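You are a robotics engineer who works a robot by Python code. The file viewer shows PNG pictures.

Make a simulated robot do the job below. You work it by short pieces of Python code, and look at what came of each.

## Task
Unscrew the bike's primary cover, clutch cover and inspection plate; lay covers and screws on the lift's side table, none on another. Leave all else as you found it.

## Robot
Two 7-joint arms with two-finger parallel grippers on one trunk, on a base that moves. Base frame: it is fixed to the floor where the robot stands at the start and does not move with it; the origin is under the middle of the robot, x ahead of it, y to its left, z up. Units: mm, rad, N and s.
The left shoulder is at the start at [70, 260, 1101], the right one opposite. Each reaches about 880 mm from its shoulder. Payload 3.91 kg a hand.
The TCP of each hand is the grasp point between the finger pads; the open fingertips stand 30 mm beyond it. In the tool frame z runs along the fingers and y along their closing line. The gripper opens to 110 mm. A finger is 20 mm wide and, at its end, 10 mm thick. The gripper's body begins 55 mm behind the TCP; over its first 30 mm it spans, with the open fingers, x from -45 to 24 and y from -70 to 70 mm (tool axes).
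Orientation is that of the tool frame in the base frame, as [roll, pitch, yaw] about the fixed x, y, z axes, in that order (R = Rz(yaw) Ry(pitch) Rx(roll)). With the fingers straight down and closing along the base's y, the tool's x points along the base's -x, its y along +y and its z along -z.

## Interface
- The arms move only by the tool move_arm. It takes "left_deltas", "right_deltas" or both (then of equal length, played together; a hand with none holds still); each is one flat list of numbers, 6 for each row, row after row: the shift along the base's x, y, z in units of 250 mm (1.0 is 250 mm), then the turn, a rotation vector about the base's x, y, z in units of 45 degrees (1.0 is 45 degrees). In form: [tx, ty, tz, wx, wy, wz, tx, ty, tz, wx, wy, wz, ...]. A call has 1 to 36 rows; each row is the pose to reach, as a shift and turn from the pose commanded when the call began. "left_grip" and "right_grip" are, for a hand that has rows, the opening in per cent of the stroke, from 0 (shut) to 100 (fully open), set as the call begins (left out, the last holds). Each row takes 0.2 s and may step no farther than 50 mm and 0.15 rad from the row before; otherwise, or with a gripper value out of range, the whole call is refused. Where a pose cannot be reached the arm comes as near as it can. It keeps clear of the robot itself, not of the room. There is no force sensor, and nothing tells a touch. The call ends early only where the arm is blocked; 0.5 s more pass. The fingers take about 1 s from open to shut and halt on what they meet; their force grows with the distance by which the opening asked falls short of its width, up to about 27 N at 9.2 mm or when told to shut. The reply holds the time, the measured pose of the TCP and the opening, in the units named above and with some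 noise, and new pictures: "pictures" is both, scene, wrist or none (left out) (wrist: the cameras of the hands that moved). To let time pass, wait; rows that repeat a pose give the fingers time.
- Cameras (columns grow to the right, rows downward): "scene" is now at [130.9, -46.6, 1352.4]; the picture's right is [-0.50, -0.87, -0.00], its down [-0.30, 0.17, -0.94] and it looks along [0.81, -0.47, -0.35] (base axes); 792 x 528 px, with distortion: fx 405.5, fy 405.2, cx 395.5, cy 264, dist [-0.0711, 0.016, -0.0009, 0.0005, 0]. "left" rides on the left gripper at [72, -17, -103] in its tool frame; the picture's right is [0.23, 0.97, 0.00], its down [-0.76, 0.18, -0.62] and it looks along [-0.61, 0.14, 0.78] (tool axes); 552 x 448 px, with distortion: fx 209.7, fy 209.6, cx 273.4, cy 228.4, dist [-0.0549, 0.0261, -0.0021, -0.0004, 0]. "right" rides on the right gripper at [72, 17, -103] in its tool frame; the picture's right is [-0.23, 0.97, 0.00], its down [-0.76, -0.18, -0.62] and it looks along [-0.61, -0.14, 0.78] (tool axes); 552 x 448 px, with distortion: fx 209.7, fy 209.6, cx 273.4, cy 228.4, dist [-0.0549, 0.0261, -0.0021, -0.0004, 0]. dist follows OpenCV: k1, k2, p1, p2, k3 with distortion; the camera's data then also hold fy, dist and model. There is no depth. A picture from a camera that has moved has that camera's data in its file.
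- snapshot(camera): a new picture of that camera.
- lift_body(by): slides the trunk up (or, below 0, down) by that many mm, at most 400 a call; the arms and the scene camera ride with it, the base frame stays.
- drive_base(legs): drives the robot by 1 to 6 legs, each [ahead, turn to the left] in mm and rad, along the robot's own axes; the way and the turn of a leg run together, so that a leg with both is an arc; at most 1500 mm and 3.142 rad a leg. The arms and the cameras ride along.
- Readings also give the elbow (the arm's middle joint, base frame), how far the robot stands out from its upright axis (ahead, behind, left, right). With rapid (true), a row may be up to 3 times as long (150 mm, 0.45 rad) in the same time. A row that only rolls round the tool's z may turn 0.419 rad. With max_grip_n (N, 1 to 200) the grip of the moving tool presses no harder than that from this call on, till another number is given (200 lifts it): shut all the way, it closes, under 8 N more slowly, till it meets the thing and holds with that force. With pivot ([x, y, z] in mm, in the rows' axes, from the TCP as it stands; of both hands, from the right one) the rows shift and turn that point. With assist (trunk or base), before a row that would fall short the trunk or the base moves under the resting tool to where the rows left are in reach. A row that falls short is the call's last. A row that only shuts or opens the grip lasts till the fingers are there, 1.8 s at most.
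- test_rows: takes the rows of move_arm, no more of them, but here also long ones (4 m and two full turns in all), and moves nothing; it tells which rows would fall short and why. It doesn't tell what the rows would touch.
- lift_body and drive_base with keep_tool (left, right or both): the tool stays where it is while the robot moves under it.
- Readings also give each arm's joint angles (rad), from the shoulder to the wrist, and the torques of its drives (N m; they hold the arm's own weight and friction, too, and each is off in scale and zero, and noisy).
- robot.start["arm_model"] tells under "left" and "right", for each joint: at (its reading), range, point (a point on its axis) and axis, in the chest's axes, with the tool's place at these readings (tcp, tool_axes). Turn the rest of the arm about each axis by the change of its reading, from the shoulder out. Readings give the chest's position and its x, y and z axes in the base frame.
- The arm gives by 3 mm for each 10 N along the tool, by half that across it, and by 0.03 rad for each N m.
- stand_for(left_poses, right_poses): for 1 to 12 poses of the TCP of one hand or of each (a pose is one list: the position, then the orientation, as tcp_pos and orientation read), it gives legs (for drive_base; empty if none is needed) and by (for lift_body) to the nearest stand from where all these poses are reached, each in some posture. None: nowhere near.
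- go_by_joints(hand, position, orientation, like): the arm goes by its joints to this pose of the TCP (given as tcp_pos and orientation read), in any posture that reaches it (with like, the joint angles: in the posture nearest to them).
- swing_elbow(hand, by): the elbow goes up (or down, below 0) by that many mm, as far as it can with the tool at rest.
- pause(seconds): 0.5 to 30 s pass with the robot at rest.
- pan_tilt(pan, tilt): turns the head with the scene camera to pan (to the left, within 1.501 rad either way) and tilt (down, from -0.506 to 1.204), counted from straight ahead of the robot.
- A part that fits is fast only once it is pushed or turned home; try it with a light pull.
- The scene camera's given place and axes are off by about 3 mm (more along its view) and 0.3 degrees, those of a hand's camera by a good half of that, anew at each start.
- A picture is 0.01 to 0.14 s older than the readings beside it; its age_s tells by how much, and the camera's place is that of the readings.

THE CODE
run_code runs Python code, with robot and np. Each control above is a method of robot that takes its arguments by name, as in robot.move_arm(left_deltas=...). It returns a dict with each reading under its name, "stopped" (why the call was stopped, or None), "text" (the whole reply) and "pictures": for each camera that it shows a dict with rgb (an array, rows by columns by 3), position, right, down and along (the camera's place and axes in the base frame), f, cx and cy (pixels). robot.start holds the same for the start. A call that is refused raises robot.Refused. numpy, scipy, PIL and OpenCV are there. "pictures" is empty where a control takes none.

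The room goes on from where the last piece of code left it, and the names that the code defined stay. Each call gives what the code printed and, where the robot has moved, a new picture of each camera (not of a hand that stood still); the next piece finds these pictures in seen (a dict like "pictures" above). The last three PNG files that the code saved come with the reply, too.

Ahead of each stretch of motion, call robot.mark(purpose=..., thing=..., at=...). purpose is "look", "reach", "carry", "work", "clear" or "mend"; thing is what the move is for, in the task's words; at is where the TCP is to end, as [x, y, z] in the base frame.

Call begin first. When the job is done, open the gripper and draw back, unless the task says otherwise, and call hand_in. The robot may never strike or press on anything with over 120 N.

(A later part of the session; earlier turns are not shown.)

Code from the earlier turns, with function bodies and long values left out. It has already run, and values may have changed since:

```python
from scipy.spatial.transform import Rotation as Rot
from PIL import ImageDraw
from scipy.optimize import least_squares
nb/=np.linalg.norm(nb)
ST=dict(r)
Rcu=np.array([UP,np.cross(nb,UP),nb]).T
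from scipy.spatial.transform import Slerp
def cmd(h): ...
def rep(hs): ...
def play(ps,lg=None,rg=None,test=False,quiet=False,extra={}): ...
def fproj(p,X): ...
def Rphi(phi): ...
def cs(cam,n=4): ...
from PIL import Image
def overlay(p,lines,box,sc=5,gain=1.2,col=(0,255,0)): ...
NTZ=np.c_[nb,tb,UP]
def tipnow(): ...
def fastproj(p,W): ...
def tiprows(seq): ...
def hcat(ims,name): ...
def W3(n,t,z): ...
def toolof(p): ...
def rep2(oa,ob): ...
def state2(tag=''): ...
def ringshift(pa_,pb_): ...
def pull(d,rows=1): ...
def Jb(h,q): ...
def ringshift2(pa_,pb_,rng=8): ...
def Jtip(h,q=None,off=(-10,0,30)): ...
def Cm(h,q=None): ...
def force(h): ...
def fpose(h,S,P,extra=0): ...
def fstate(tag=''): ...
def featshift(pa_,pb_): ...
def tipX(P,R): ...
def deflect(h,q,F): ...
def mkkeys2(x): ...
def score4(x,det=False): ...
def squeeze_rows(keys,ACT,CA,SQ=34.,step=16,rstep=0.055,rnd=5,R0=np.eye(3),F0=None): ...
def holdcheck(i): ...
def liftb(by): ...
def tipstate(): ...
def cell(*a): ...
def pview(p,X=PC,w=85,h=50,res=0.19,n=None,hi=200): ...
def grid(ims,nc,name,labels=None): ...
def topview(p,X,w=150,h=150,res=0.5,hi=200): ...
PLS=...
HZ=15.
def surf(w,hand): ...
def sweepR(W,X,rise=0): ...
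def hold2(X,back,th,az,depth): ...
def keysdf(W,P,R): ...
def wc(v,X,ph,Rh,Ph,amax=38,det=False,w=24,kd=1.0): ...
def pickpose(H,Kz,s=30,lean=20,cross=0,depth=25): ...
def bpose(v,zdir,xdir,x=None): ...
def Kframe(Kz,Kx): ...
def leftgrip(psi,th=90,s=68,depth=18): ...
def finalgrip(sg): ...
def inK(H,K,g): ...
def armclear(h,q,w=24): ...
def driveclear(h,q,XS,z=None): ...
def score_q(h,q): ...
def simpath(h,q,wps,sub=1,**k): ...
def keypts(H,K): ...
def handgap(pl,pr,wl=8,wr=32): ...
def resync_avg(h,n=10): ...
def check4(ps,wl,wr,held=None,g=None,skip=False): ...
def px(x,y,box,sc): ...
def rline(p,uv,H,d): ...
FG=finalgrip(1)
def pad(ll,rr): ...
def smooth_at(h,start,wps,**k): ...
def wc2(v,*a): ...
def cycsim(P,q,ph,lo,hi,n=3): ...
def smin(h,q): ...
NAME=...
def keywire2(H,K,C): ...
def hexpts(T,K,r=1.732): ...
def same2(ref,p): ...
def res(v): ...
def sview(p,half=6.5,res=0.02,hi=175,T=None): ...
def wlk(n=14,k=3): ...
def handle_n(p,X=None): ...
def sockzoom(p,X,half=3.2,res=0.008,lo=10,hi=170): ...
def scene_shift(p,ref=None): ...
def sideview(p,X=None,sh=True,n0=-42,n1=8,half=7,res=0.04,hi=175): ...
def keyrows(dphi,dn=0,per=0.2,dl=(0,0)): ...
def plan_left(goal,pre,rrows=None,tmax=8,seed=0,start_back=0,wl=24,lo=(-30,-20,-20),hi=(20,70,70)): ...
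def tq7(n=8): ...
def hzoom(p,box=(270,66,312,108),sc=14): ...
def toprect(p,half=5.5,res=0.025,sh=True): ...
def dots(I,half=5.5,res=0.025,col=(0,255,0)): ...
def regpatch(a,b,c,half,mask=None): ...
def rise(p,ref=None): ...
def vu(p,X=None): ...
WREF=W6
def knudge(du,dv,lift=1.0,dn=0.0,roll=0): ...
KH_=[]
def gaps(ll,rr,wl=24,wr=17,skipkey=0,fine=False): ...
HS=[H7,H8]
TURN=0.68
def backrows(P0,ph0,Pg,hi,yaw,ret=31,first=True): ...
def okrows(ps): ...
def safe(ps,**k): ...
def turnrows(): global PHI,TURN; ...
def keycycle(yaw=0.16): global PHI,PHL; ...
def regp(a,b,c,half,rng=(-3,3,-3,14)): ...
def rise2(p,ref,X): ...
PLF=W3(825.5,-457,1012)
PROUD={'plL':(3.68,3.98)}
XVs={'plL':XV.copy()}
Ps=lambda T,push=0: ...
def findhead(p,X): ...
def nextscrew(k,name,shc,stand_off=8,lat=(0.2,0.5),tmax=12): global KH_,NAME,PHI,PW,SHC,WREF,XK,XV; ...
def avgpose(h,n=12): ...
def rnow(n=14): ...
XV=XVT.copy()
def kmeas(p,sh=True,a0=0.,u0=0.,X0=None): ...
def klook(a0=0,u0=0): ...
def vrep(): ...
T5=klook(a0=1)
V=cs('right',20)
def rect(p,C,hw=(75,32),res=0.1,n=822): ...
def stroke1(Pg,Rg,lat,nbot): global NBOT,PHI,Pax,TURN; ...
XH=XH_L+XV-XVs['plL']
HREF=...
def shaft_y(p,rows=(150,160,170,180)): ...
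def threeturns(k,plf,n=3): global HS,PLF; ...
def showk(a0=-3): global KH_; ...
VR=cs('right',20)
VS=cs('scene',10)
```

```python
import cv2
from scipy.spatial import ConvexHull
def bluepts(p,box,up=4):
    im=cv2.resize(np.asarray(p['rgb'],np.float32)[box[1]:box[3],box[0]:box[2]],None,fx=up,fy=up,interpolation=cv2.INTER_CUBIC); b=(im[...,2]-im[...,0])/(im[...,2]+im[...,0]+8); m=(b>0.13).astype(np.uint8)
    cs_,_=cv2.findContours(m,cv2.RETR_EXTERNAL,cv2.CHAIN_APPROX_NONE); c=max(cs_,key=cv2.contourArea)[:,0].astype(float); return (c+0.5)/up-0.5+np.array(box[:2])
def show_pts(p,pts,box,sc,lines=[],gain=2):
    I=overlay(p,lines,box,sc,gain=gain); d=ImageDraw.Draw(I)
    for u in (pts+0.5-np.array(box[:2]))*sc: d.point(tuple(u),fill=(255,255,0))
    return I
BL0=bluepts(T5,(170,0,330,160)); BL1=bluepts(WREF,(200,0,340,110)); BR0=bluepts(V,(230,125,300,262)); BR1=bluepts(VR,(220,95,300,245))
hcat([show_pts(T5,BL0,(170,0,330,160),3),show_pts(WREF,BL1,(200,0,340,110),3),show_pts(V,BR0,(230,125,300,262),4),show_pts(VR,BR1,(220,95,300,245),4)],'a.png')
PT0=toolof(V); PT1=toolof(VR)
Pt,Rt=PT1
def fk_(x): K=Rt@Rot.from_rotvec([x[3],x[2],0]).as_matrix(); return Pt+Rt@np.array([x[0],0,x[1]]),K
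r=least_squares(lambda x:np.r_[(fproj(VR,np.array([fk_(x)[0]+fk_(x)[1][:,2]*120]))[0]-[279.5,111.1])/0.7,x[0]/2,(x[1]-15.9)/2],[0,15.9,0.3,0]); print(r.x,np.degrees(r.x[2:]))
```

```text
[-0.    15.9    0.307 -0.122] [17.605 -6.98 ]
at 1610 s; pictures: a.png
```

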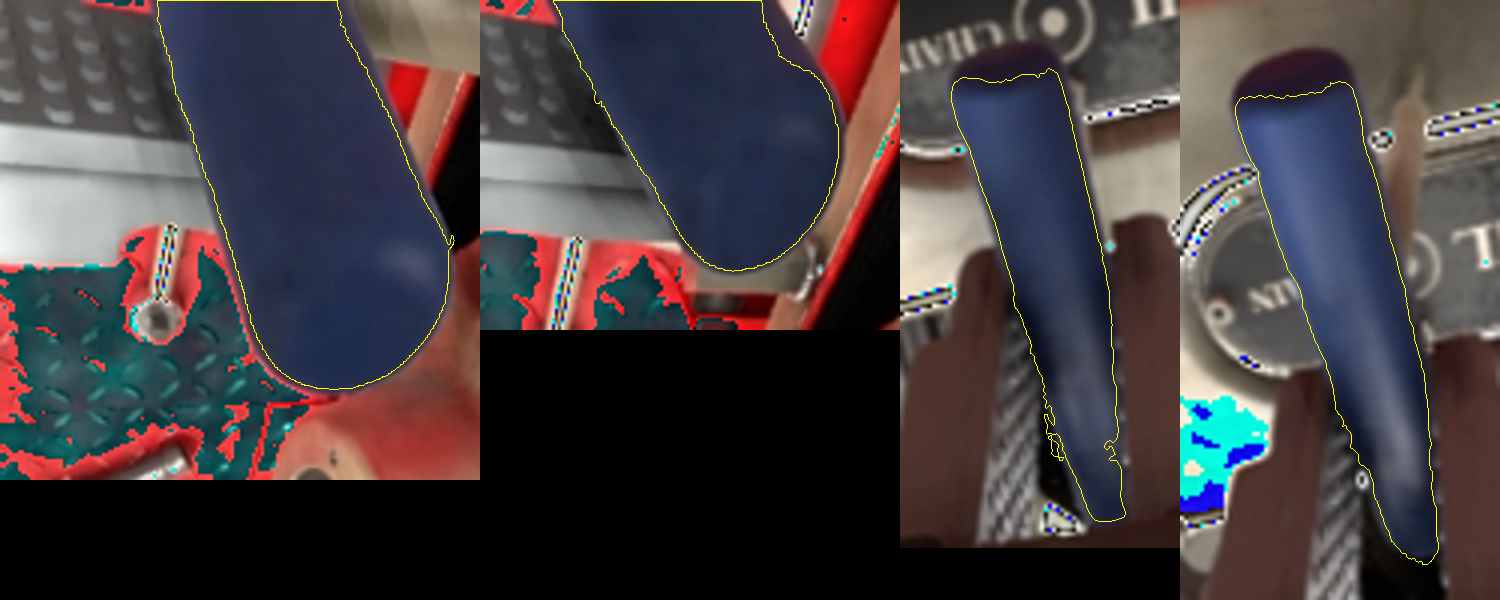

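```python
def hmodel(sh):
    L,ay,az,ey,ez,ch=sh; a=np.linspace(0,2*np.pi,28,endpoint=False); o=[]
    for s in(-1,1):
        for x,f,g in[(0,ay,az),(L*0.5,(ay*3+ey)/4,(az*3+ez)/4)]+[(L-ch+ch*np.sin(t),ey-ch+ch*np.cos(t),ez-ch+ch*np.cos(t)) for t in np.linspace(0,np.pi/2,4)]:
            o.append(np.c_[np.full(28,s*x),f*np.cos(a),g*np.sin(a)])
    return np.concatenate(o)
def hres(p,pts,H,K,sh):
    uv=fastproj(p,H+hmodel(sh)@K.T); eq=ConvexHull(uv).equations; return (pts@eq[:,:2].T+eq[:,2]).max(1)
def kpose(PT,x): return PT[0]+PT[1]@np.array([x[0],x[1],x[2]]),PT[1]@Rot.from_rotvec(x[3:6]).as_matrix()
l0=BL0[BL0[:,1]>3][::6]; l1=BL1[(BL1[:,1]>3)&~((BL1[:,0]>290)&(BL1[:,1]<24))][::6]
r0=BR0[(BR0[:,1]>150)&(BR0[:,1]<222)][::5]; r1=BR1[(BR1[:,1]>124)&((BR1[:,1]<212)|(BR1[:,1]>228))][::5]
r0=np.r_[r0,[[256.5,135.2],[249,138.3],[265,135.3]]*4]; r1=np.r_[r1,[[250,106.7],[239,111],[257,106.8]]*4]
def allres(z):
    x0,x1,sh=z[:6],z[6:12],z[12:18]; dl=z[18:21]; H0,K0_=kpose(PT0,x0); H1,K1=kpose(PT1,x1); tip0=H0+K0_[:,2]*120
    return np.r_[hres(T5,l0,H0+dl,K0_,sh)*0.5,hres(V,r0,H0,K0_,sh),hres(WREF,l1,H1+dl,K1,sh)*0.5,hres(VR,r1,H1,K1,sh),(fproj(VR,np.array([H1+K1[:,2]*120]))[0]-[279.5,111.1])*3,(fproj(VR,np.array([H1+K1[:,2]*94]))[0]-[277.5,119.7])*1.5,
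      x0[1]*5,x1[1]*5,x0[5]*200,x1[5]*200,(tip0-(XVs['plT']+NTZ@[5.6,1.4,-0.6]))*3,(sh-[43,8,10,7.5,9,3])*0.2,dl*0.8]
z0=np.r_[0,0,15.9,0,0,0, 0,0,15.9,-0.12,0.3,0, 43,8,10,7.5,9,3, 0,0,0.]
r=least_squares(allres,z0,loss='soft_l1',f_scale=0.5,x_scale=np.r_[1,1,1,.01,.01,.01,1,1,1,.01,.01,.01,np.ones(9)],diff_step=None); z=r.x; print(z[:6].round(3),'\n',z[6:12].round(3),np.degrees(z[9:12]).round(1),'\n',z[12:].round(2),np.sqrt(np.mean(r.fun**2)))
H1,K1=kpose(PT1,z[6:12]); print('tip',((H1+K1[:,2]*120)@NTZ).round(1),'XV',(XV@NTZ).round(1))
ln=[[H1+K1[:,0]*43,H1-K1[:,0]*43],[H1,H1+K1[:,2]*120]]
hcat([overlay(VR,ln,(215,90,335,270),4,gain=2.2),overlay(VS,ln,(340,210,420,300),8,gain=1.8),overlay(WREF,ln,(200,0,420,140),3,gain=1.8)],'a.png')
```

```text
[-1.612 -1.162 15.25   0.003  0.025  0.015] 
 [13.463 -1.02  20.468 -0.13   0.198  0.014] [-7.5 11.3  0.8] 
 [46.16  7.65  8.2   7.68  8.11  2.28 -2.21 -1.84 -4.73] 0.964030858235583
tip [ 824.1 -477.4  956.2] XV [ 822.  -492.7  993.9]
at 1610 s; pictures: a.png
```

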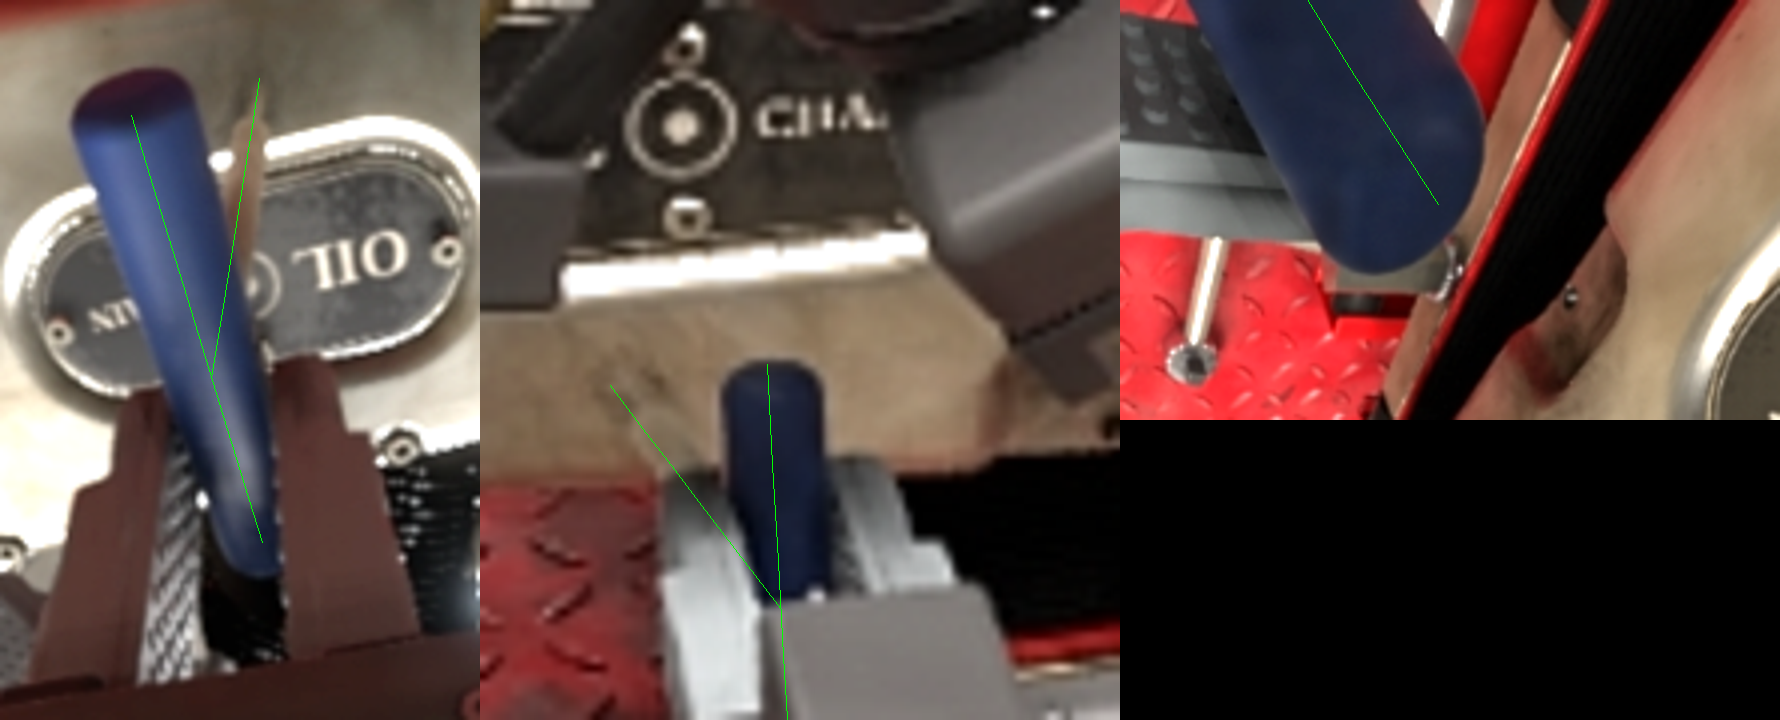

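```python
Krel=Rot.from_rotvec([-0.132,0.19,0.0]).as_matrix(); TIPn=PT1[1].T@(H1+K1[:,2]*120-PT1[0]); Hrel=TIPn-Krel[:,2]*120; print(TIPn,Hrel)
G1=(-Krel.T@Hrel,Krel.T); Rs_=Rphi(np.pi)@Krel.T
P0,R0=cmd('right'); Tnow=P0+R0@TIPn; print('cmd tip',((Tnow-XV)@NTZ).round(1),'read',((H1+K1[:,2]*120-XV)@NTZ).round(1))
Tg=PLS['plB']+NTZ@[-3.0,2.2,-0.3]; Ta=Tnow-nb*8; Tb=Tg-nb*5
def tipway(ws,n):
    sl=Slerp([0,1],Rot.from_matrix([R0,Rs_])); o=[(P0-nb*5,R0)]
    for i in range(1,n+1): s=i/n; s=s*s*(3-2*s)*0.6+0.4*s; R=sl(s).as_matrix(); o.append((Ta+(Tb-Ta)*s-R@TIPn,R))
    return o+[(Tg-Rs_@TIPn,Rs_)]
rr=tipway(None,4); ps={'left':[cmd('left')]*len(rr),'right':rr}; m,g_=check4(ps,24,17,'right',G1); print(check4.o.round()); print(okrows({'right':rr}))
```

```text
[ 36.837  14.629 137.125] [14.24  -1.07  20.322]
cmd tip [  1.   16.5 -36.6] read [  2.1  15.3 -37.7]
rows 6 {'arms': 6.0, 'envL': 33.0, 'envR': 108.0, 'forearms': 82.0, 'furn': 178.0, 'mgL': 0.31, 'mgR': 0.07} qL [ 1.97  0.21 -1.53  1.54 -1.15 -0.02  1.61] qR [ 1.81 -0.01 -2.06  2.03 -0.03 -1.92  2.13]
   hand-hand, arm-arm, key-hand, key-env [15. 52. 31. -3.] at [0 0 4 5]
[[15. 52. 46. -2.]
 [22. 59. 42.  1.]
 [27. 62. 37.  1.]
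 [31. 62. 33.  1.]
 [32. 60. 31.  2.]
 [30. 57. 32. -3.]]
True
at 1610 s; pictures: scene
```

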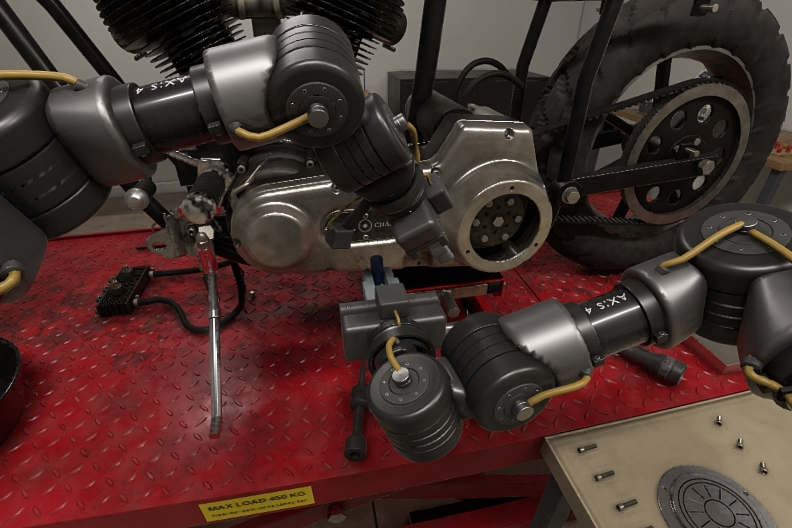

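```python
robot.mark(purpose='mend',thing='point the key at the '+NAME,at=[float(v) for v in rr[-1][0]])
TIP=TIPn.copy(); HB=Hrel.copy()
if safe({'right':rr}):
    B1=klook(a0=-6); VR2=cs('right',20); rep(['right']); Pt,Rt=toolof(VR2); H,K=Pt+Rt@HB,Rt@Krel
    hcat([overlay(VR2,[],(250,90,310,150),12,gain=1.8),overlay(B1,[],(330,20,552,160),4,gain=1.3)],'b.png')
```

```text
{'app': array([-2.03, -4.57, -1.78, -3.37, -3.53, -4.28]), 'uc': 0.14, 'other': -0.08} flex [ 0.38 -0.72] cmd [-3.    1.1  -0.58]
right t 1611.9 pos [ 721.2 -422.4 1002.9] err [ 0.4 -2.7 -0.6] rot err [ 0.002  0.005 -0.002] w 15.8 q [ 1.8   0.   -2.05  2.03 -0.04 -1.91  2.12]
at 1612 s; pictures: scene, right, a.png, b.png
```

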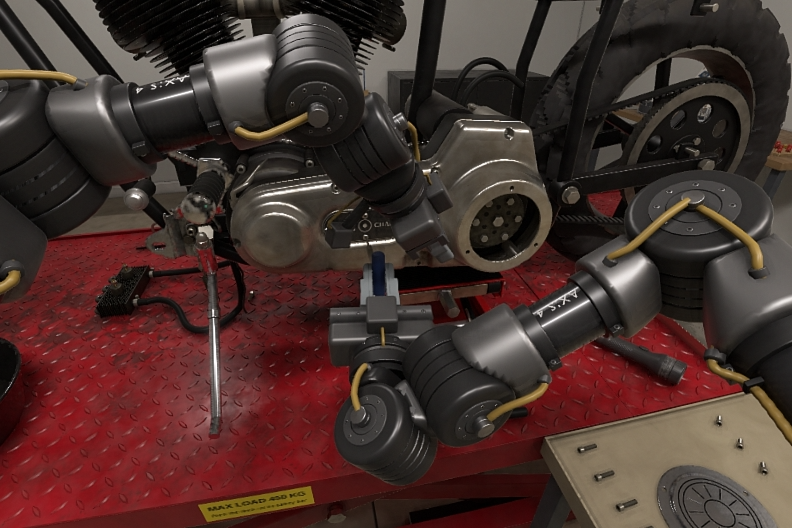

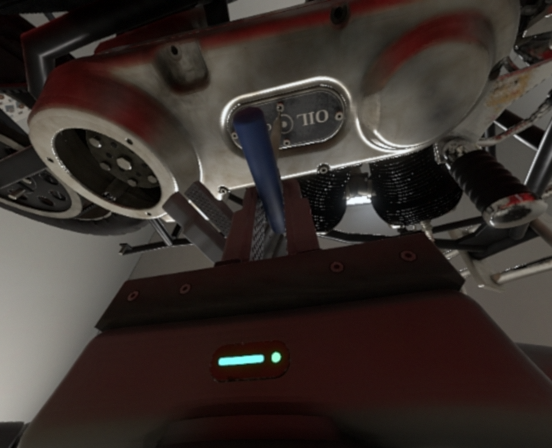

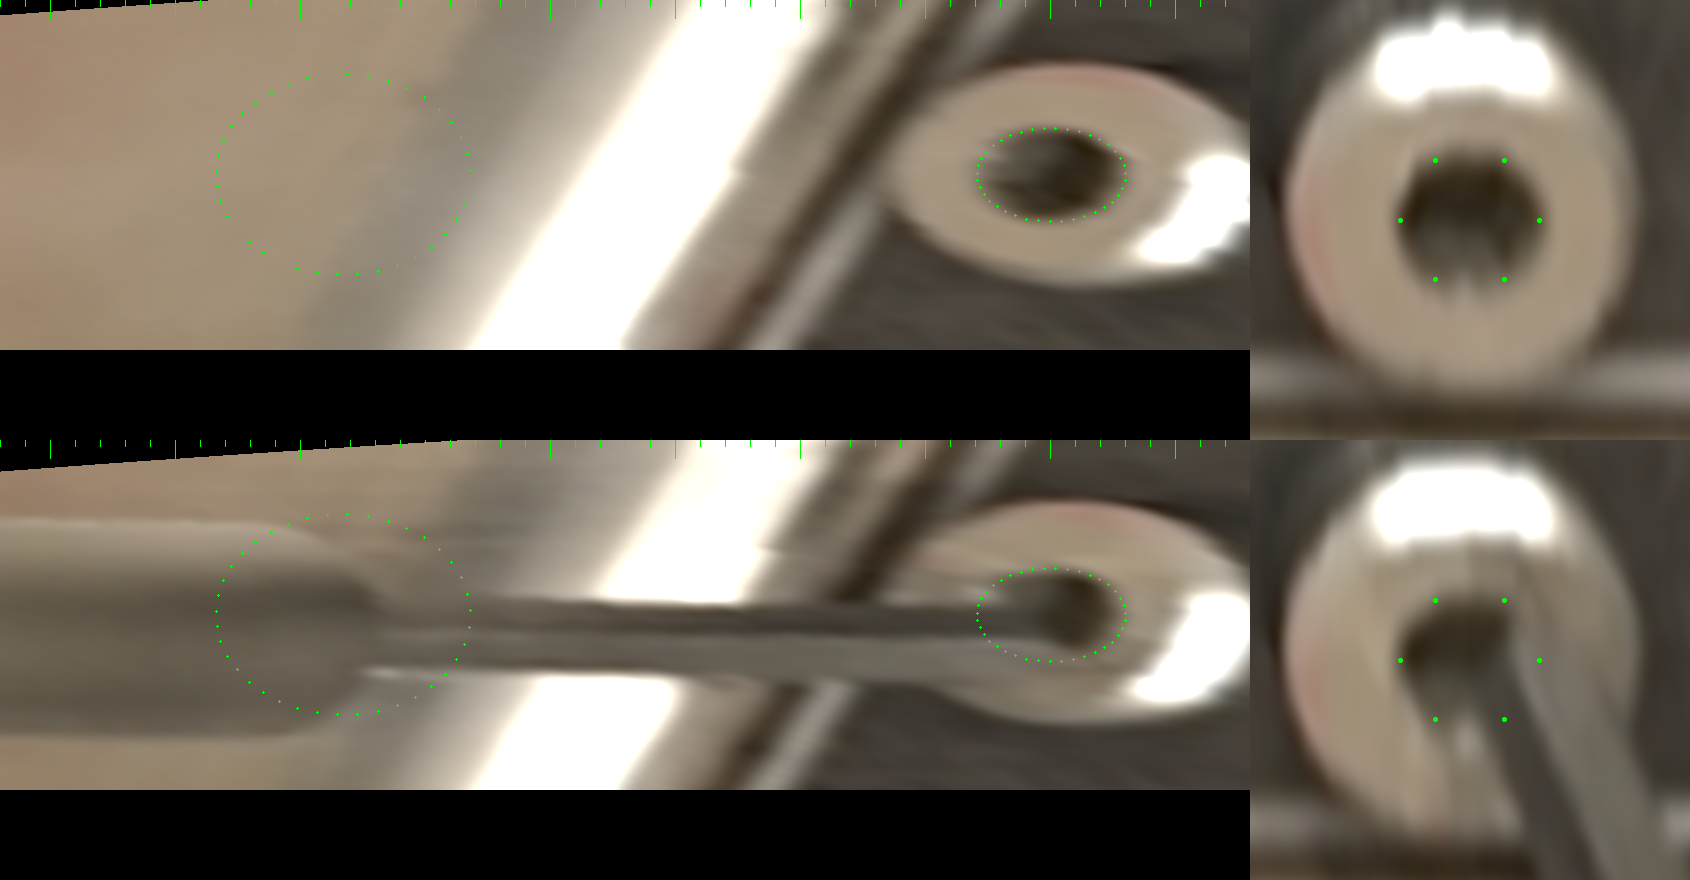

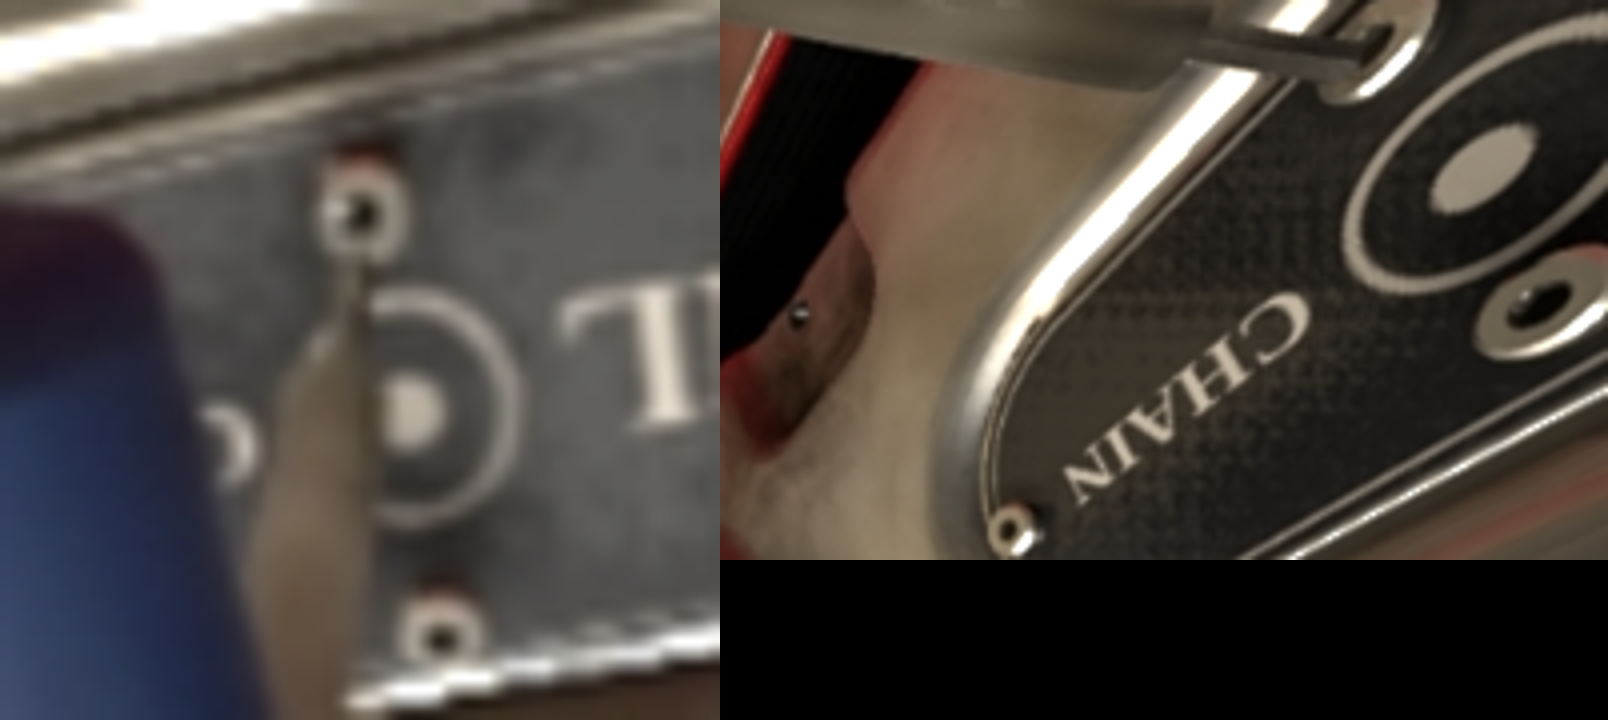

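```python
robot.mark(purpose='reach',thing=NAME+' with the key',at=[float(v) for v in cmd('right')[0]+nb*6])
v_,u_,k_=vu(WREF); d=(-1.0*u_-1.2*v_)@NTZ
tiprows([([2.5,d[1],d[2]],0),([5.2,d[1],d[2]],0)]); B2=klook(a0=-1); VR3=cs('right',24)
hcat([overlay(VR2,[],(268,98,292,126),24,gain=1.8),overlay(VR3,[],(268,98,292,126),24,gain=1.8)],'b.png')
```

```text
{'app': array([-1.71, -2.19, -2.9 , -3.61, -3.27,  1.64]), 'uc': 0.06, 'other': 0.26} flex [ 0.13 -0.76] cmd [ 2.2   1.53 -2.08]
at 1613 s; pictures: scene, right, a.png, b.png
```

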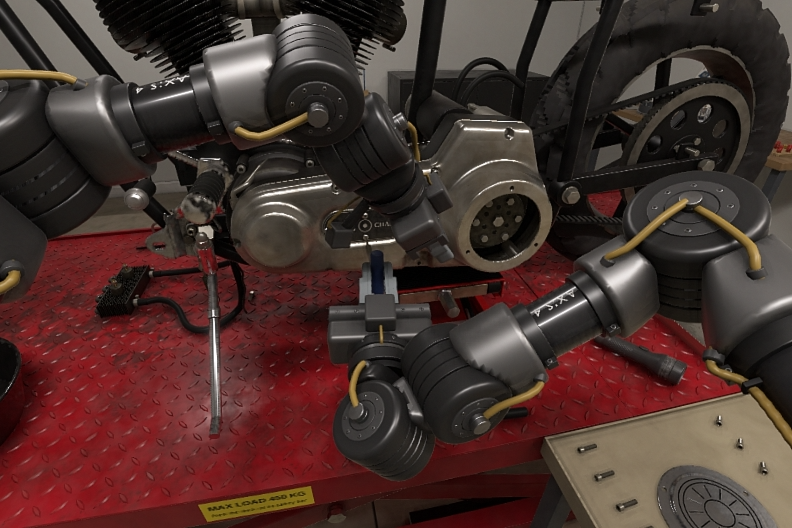

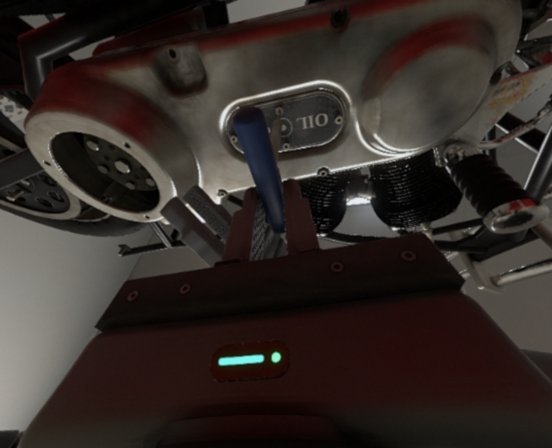

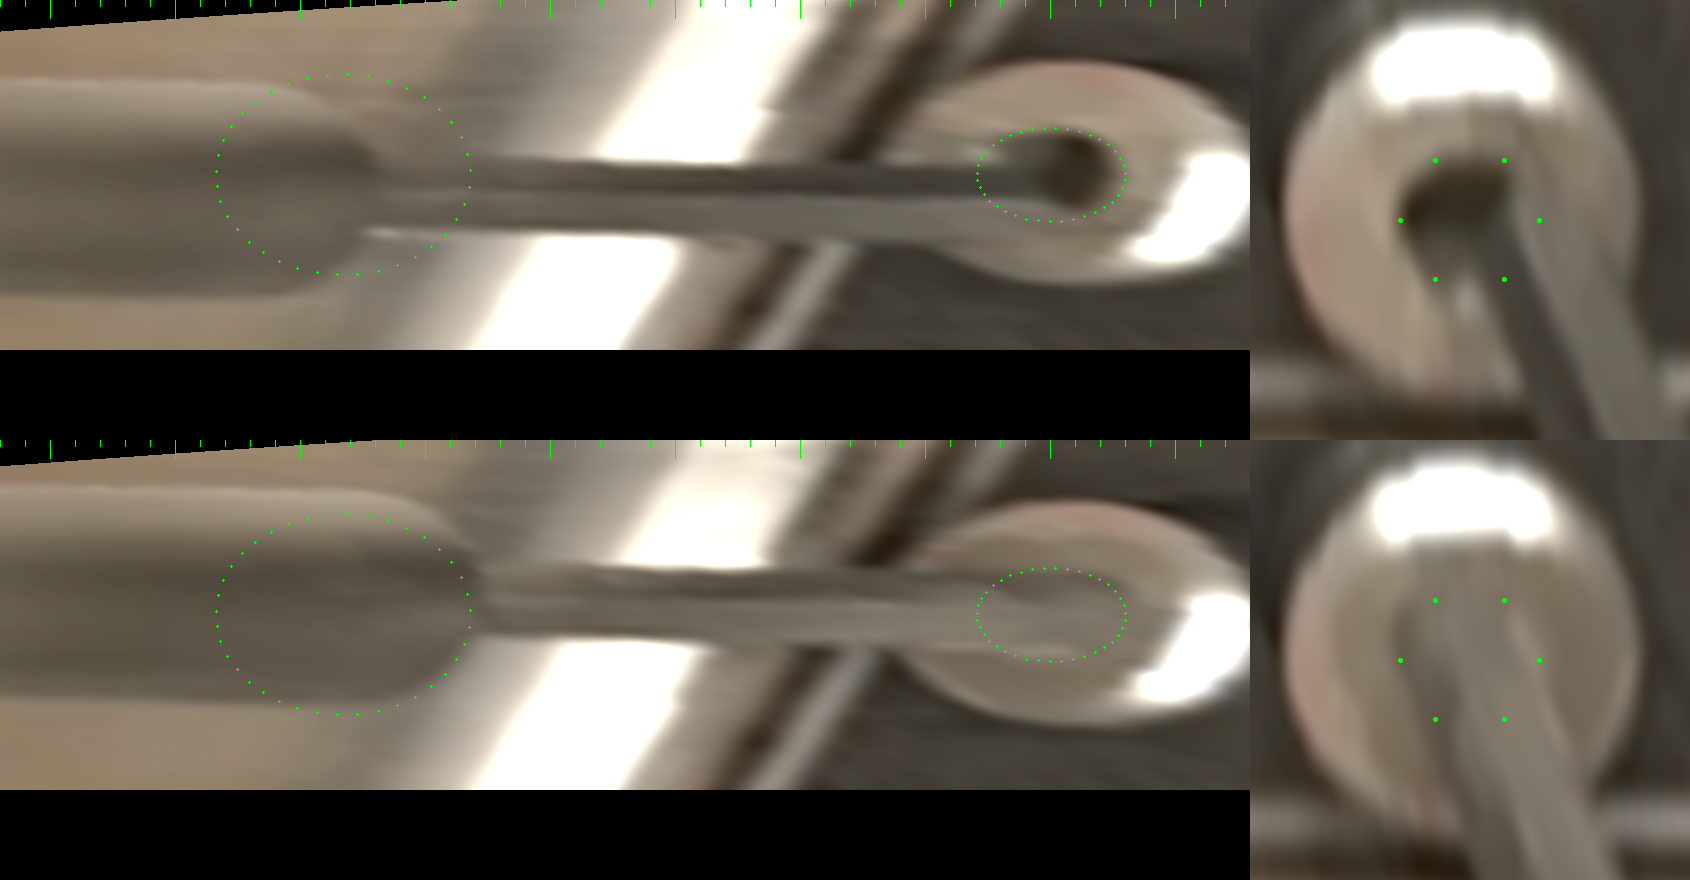

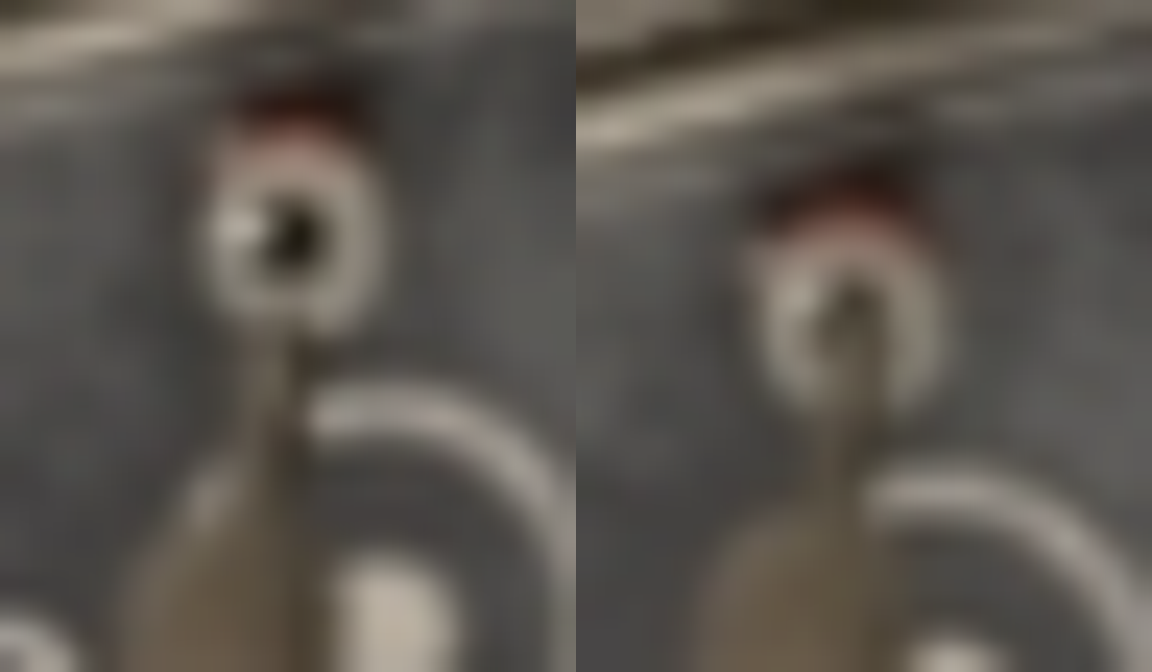

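```python
d=(0.05*u_-0.6*v_)@NTZ
tiprows([([0,d[1],d[2]],0),([0.8,d[1],d[2]],0),([1.8,d[1],d[2]],0)]); B3=klook(a0=0); VR4=cs('right',24)
hcat([overlay(VR3,[],(268,98,292,126),24,gain=1.8),overlay(VR4,[],(268,98,292,126),24,gain=1.8)],'b.png')
```

```text
{'app': array([-3.95, -3.75, -5.78,  5.79, -2.95, -2.4 ]), 'uc': 0.42, 'other': 0.74} flex [ 0.32 -0.95] cmd [ 4.    1.24 -2.61]
at 1613 s; pictures: scene, a.png, b.png
```

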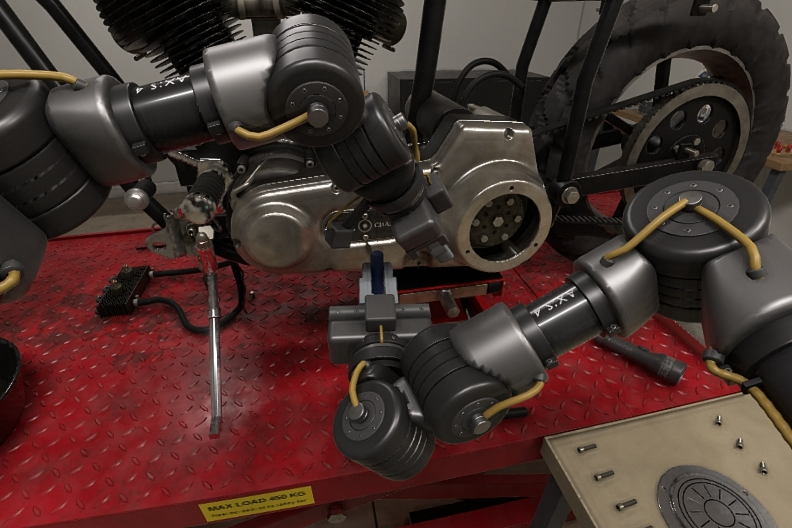

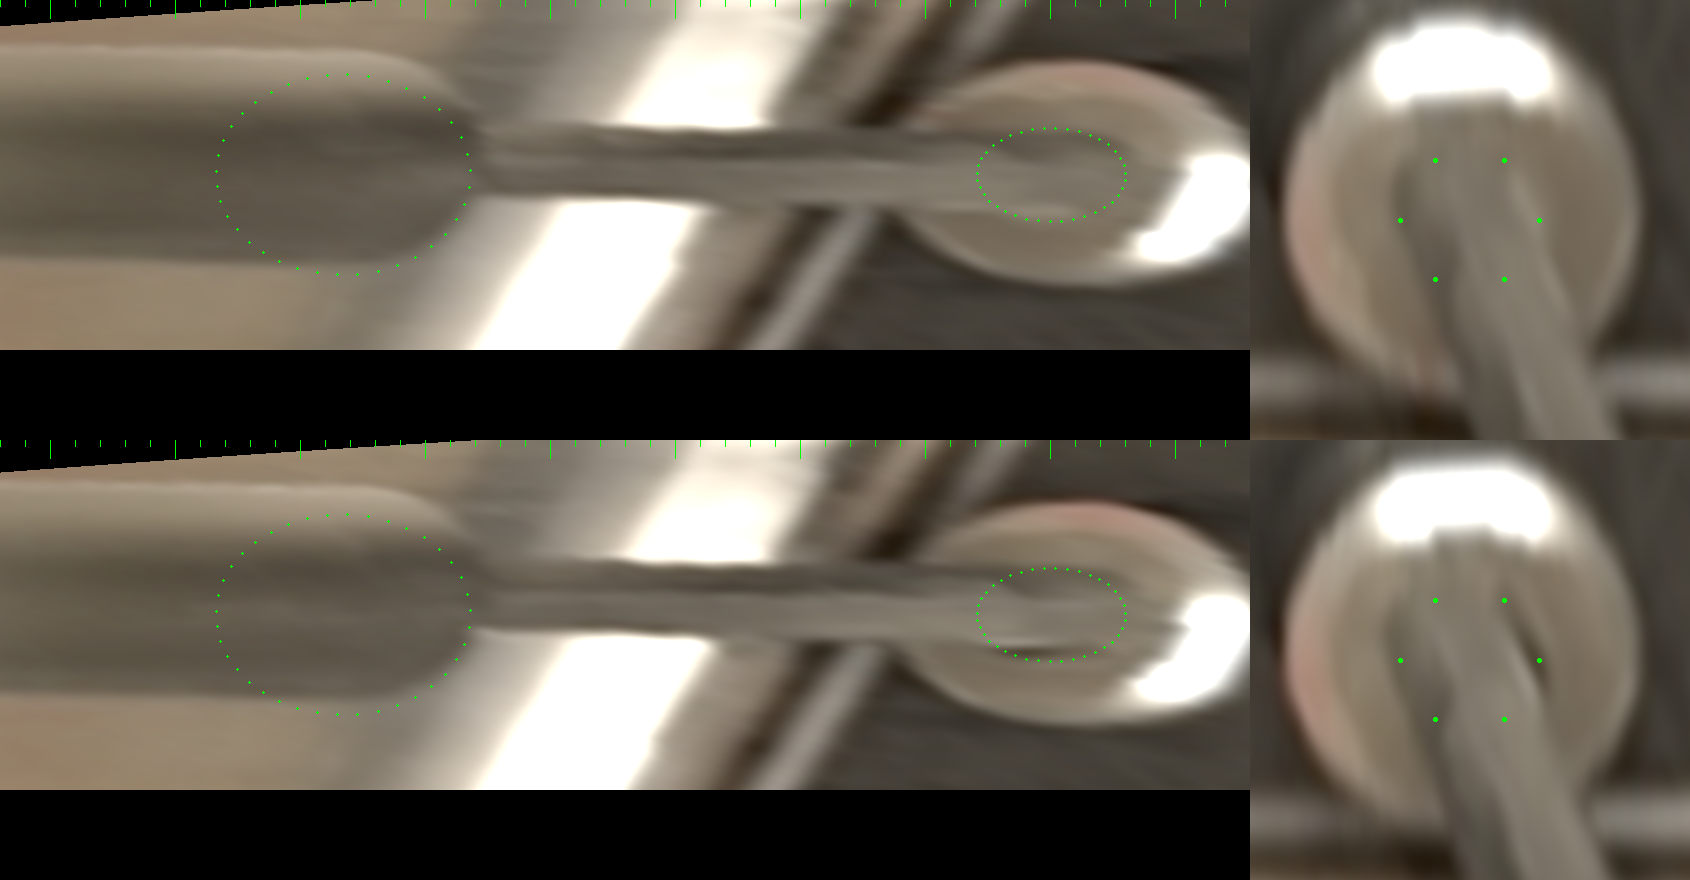

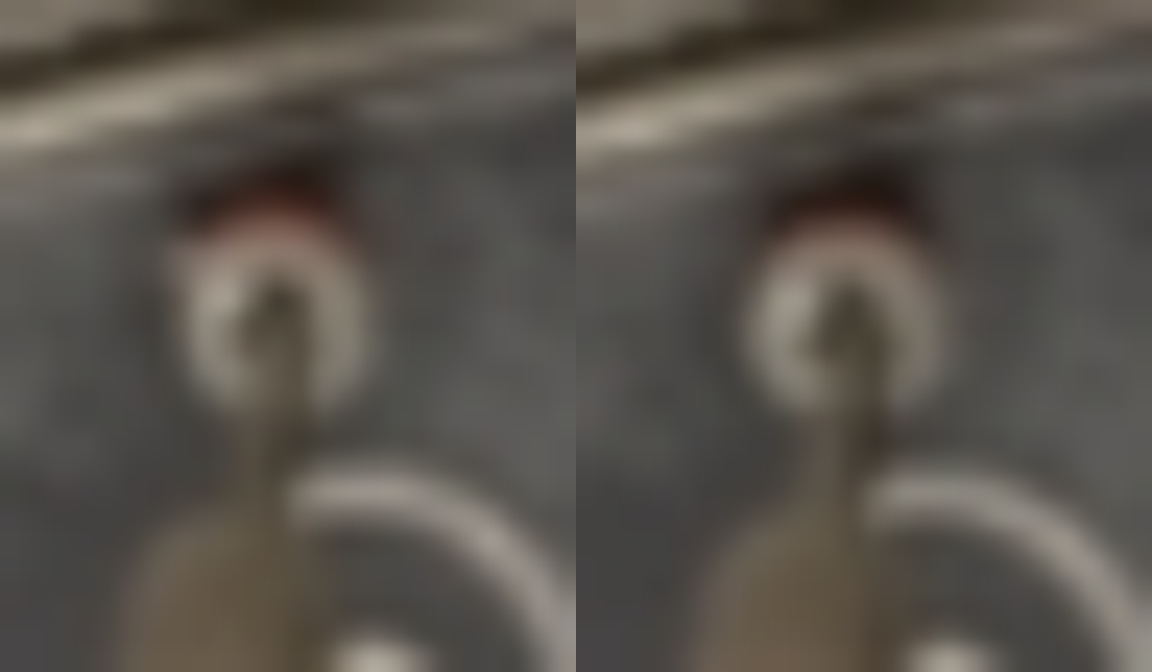

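```python
B4=knudge(0.2,-0.3,lift=3.0,dn=-0.8); VR5=cs('right',24)
hcat([overlay(VR4,[],(268,98,292,126),24,gain=1.8),overlay(VR5,[],(268,98,292,126),24,gain=1.8)],'b.png')
```

```text
{'app': array([-2.43, -3.01, -3.56, -0.79, -0.83, -0.66]), 'uc': -0.3, 'other': -0.66} flex [ 0.23 -0.84] cmd [ 3.2   0.94 -2.81]
at 1615 s; pictures: scene, a.png, b.png
```

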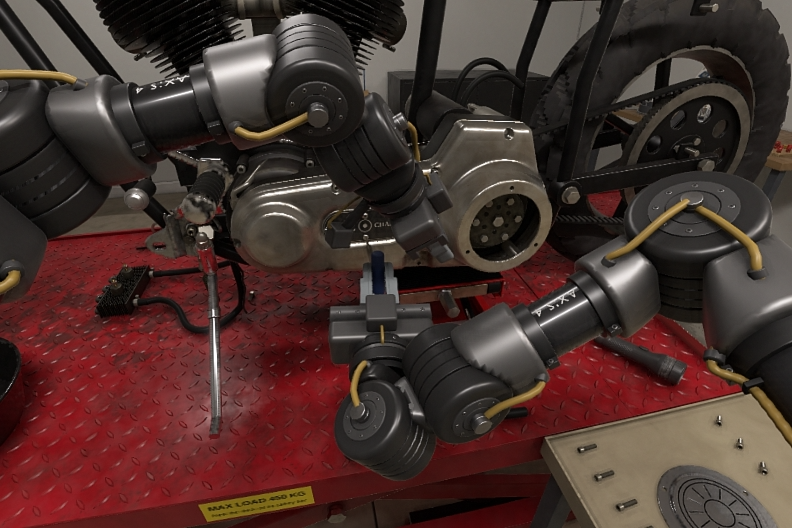

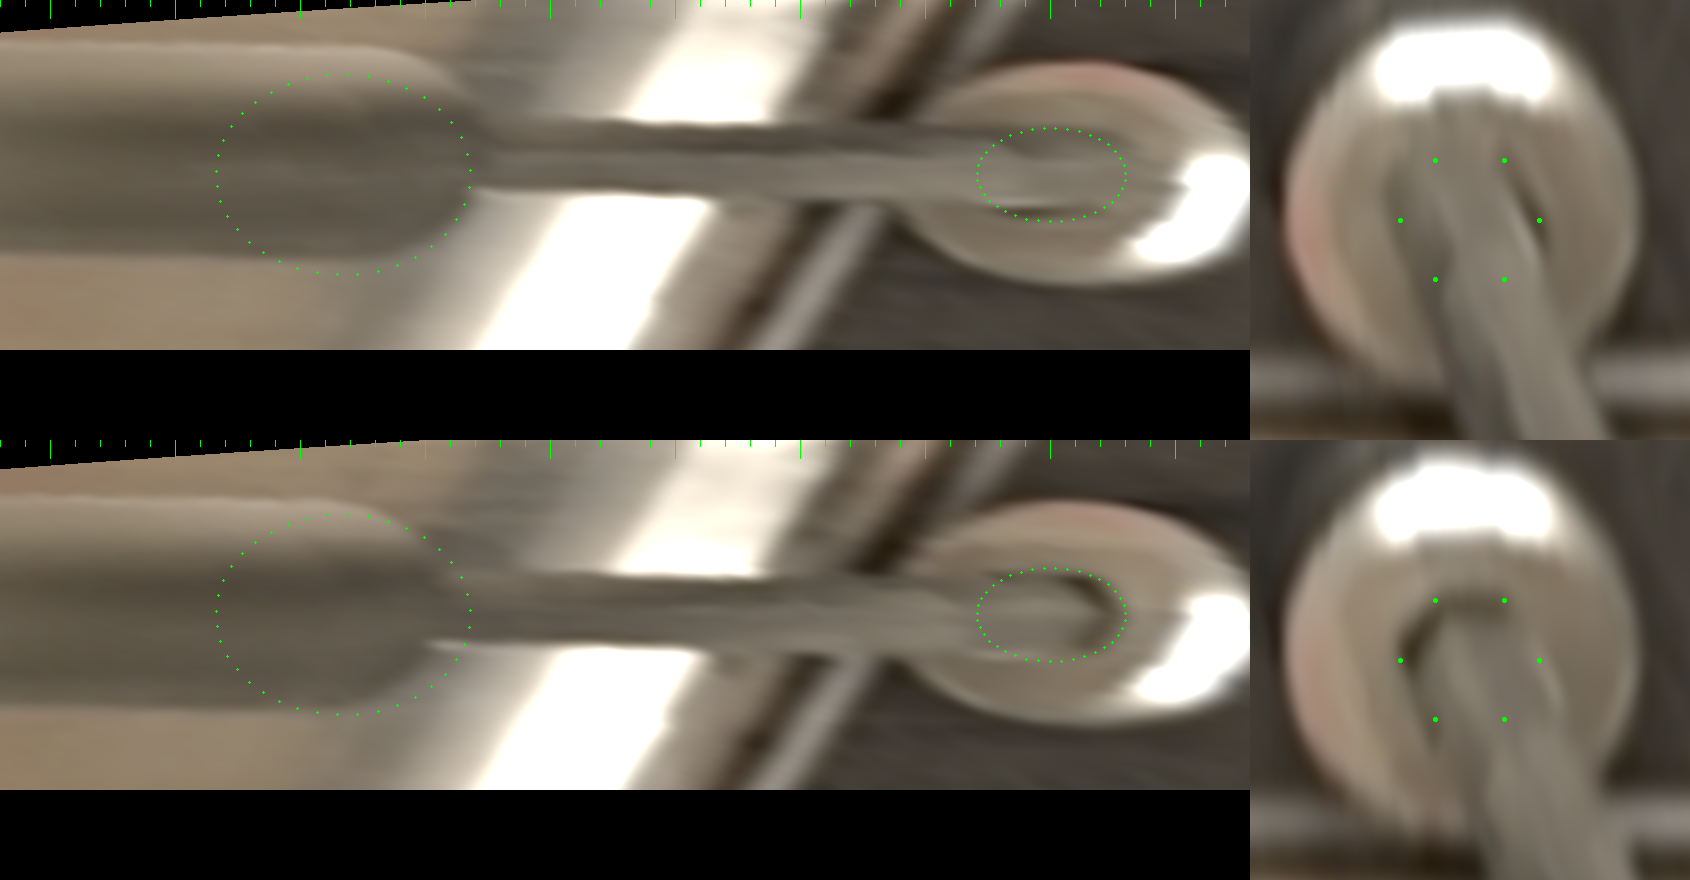

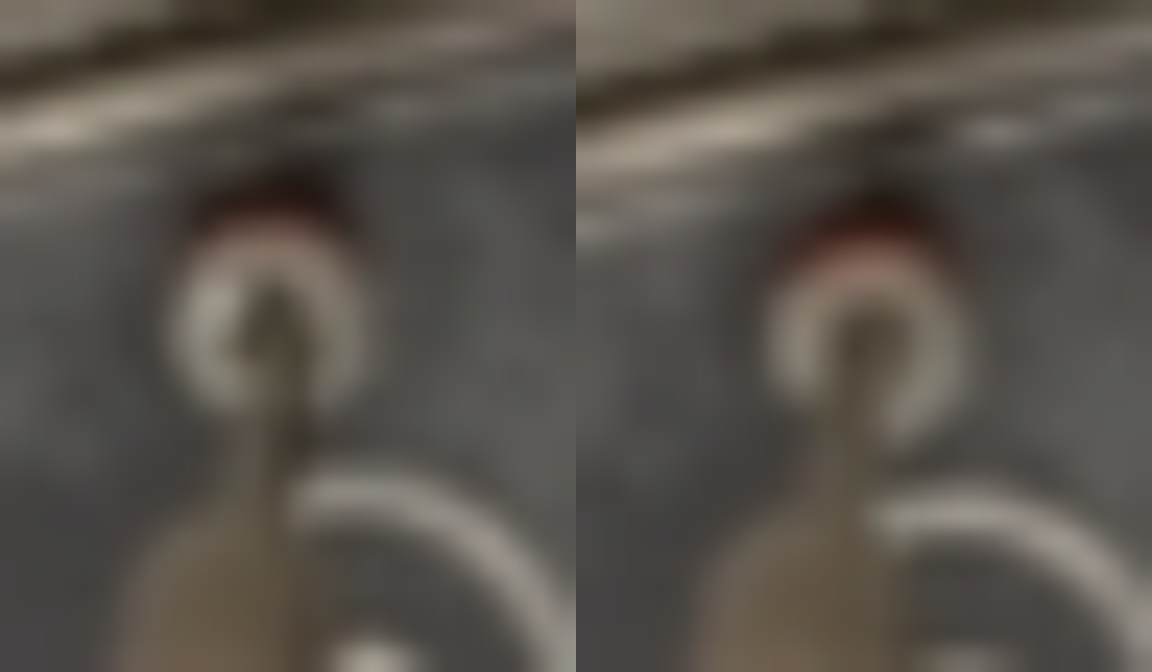

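```python
B5=knudge(-0.08,0.3,lift=2.2,dn=0.5); VR6=cs('right',24)
hcat([overlay(VR5,[],(268,98,292,126),24,gain=1.8),overlay(VR6,[],(268,98,292,126),24,gain=1.8)],'b.png')
```

```text
{'app': array([-2.63, -2.31, -2.14, -4.93, -0.21, -0.08]), 'uc': -0.18, 'other': -0.56} flex [ 0.25 -0.81] cmd [ 3.7   1.13 -2.56]
at 1616 s; pictures: scene, a.png, b.png
```

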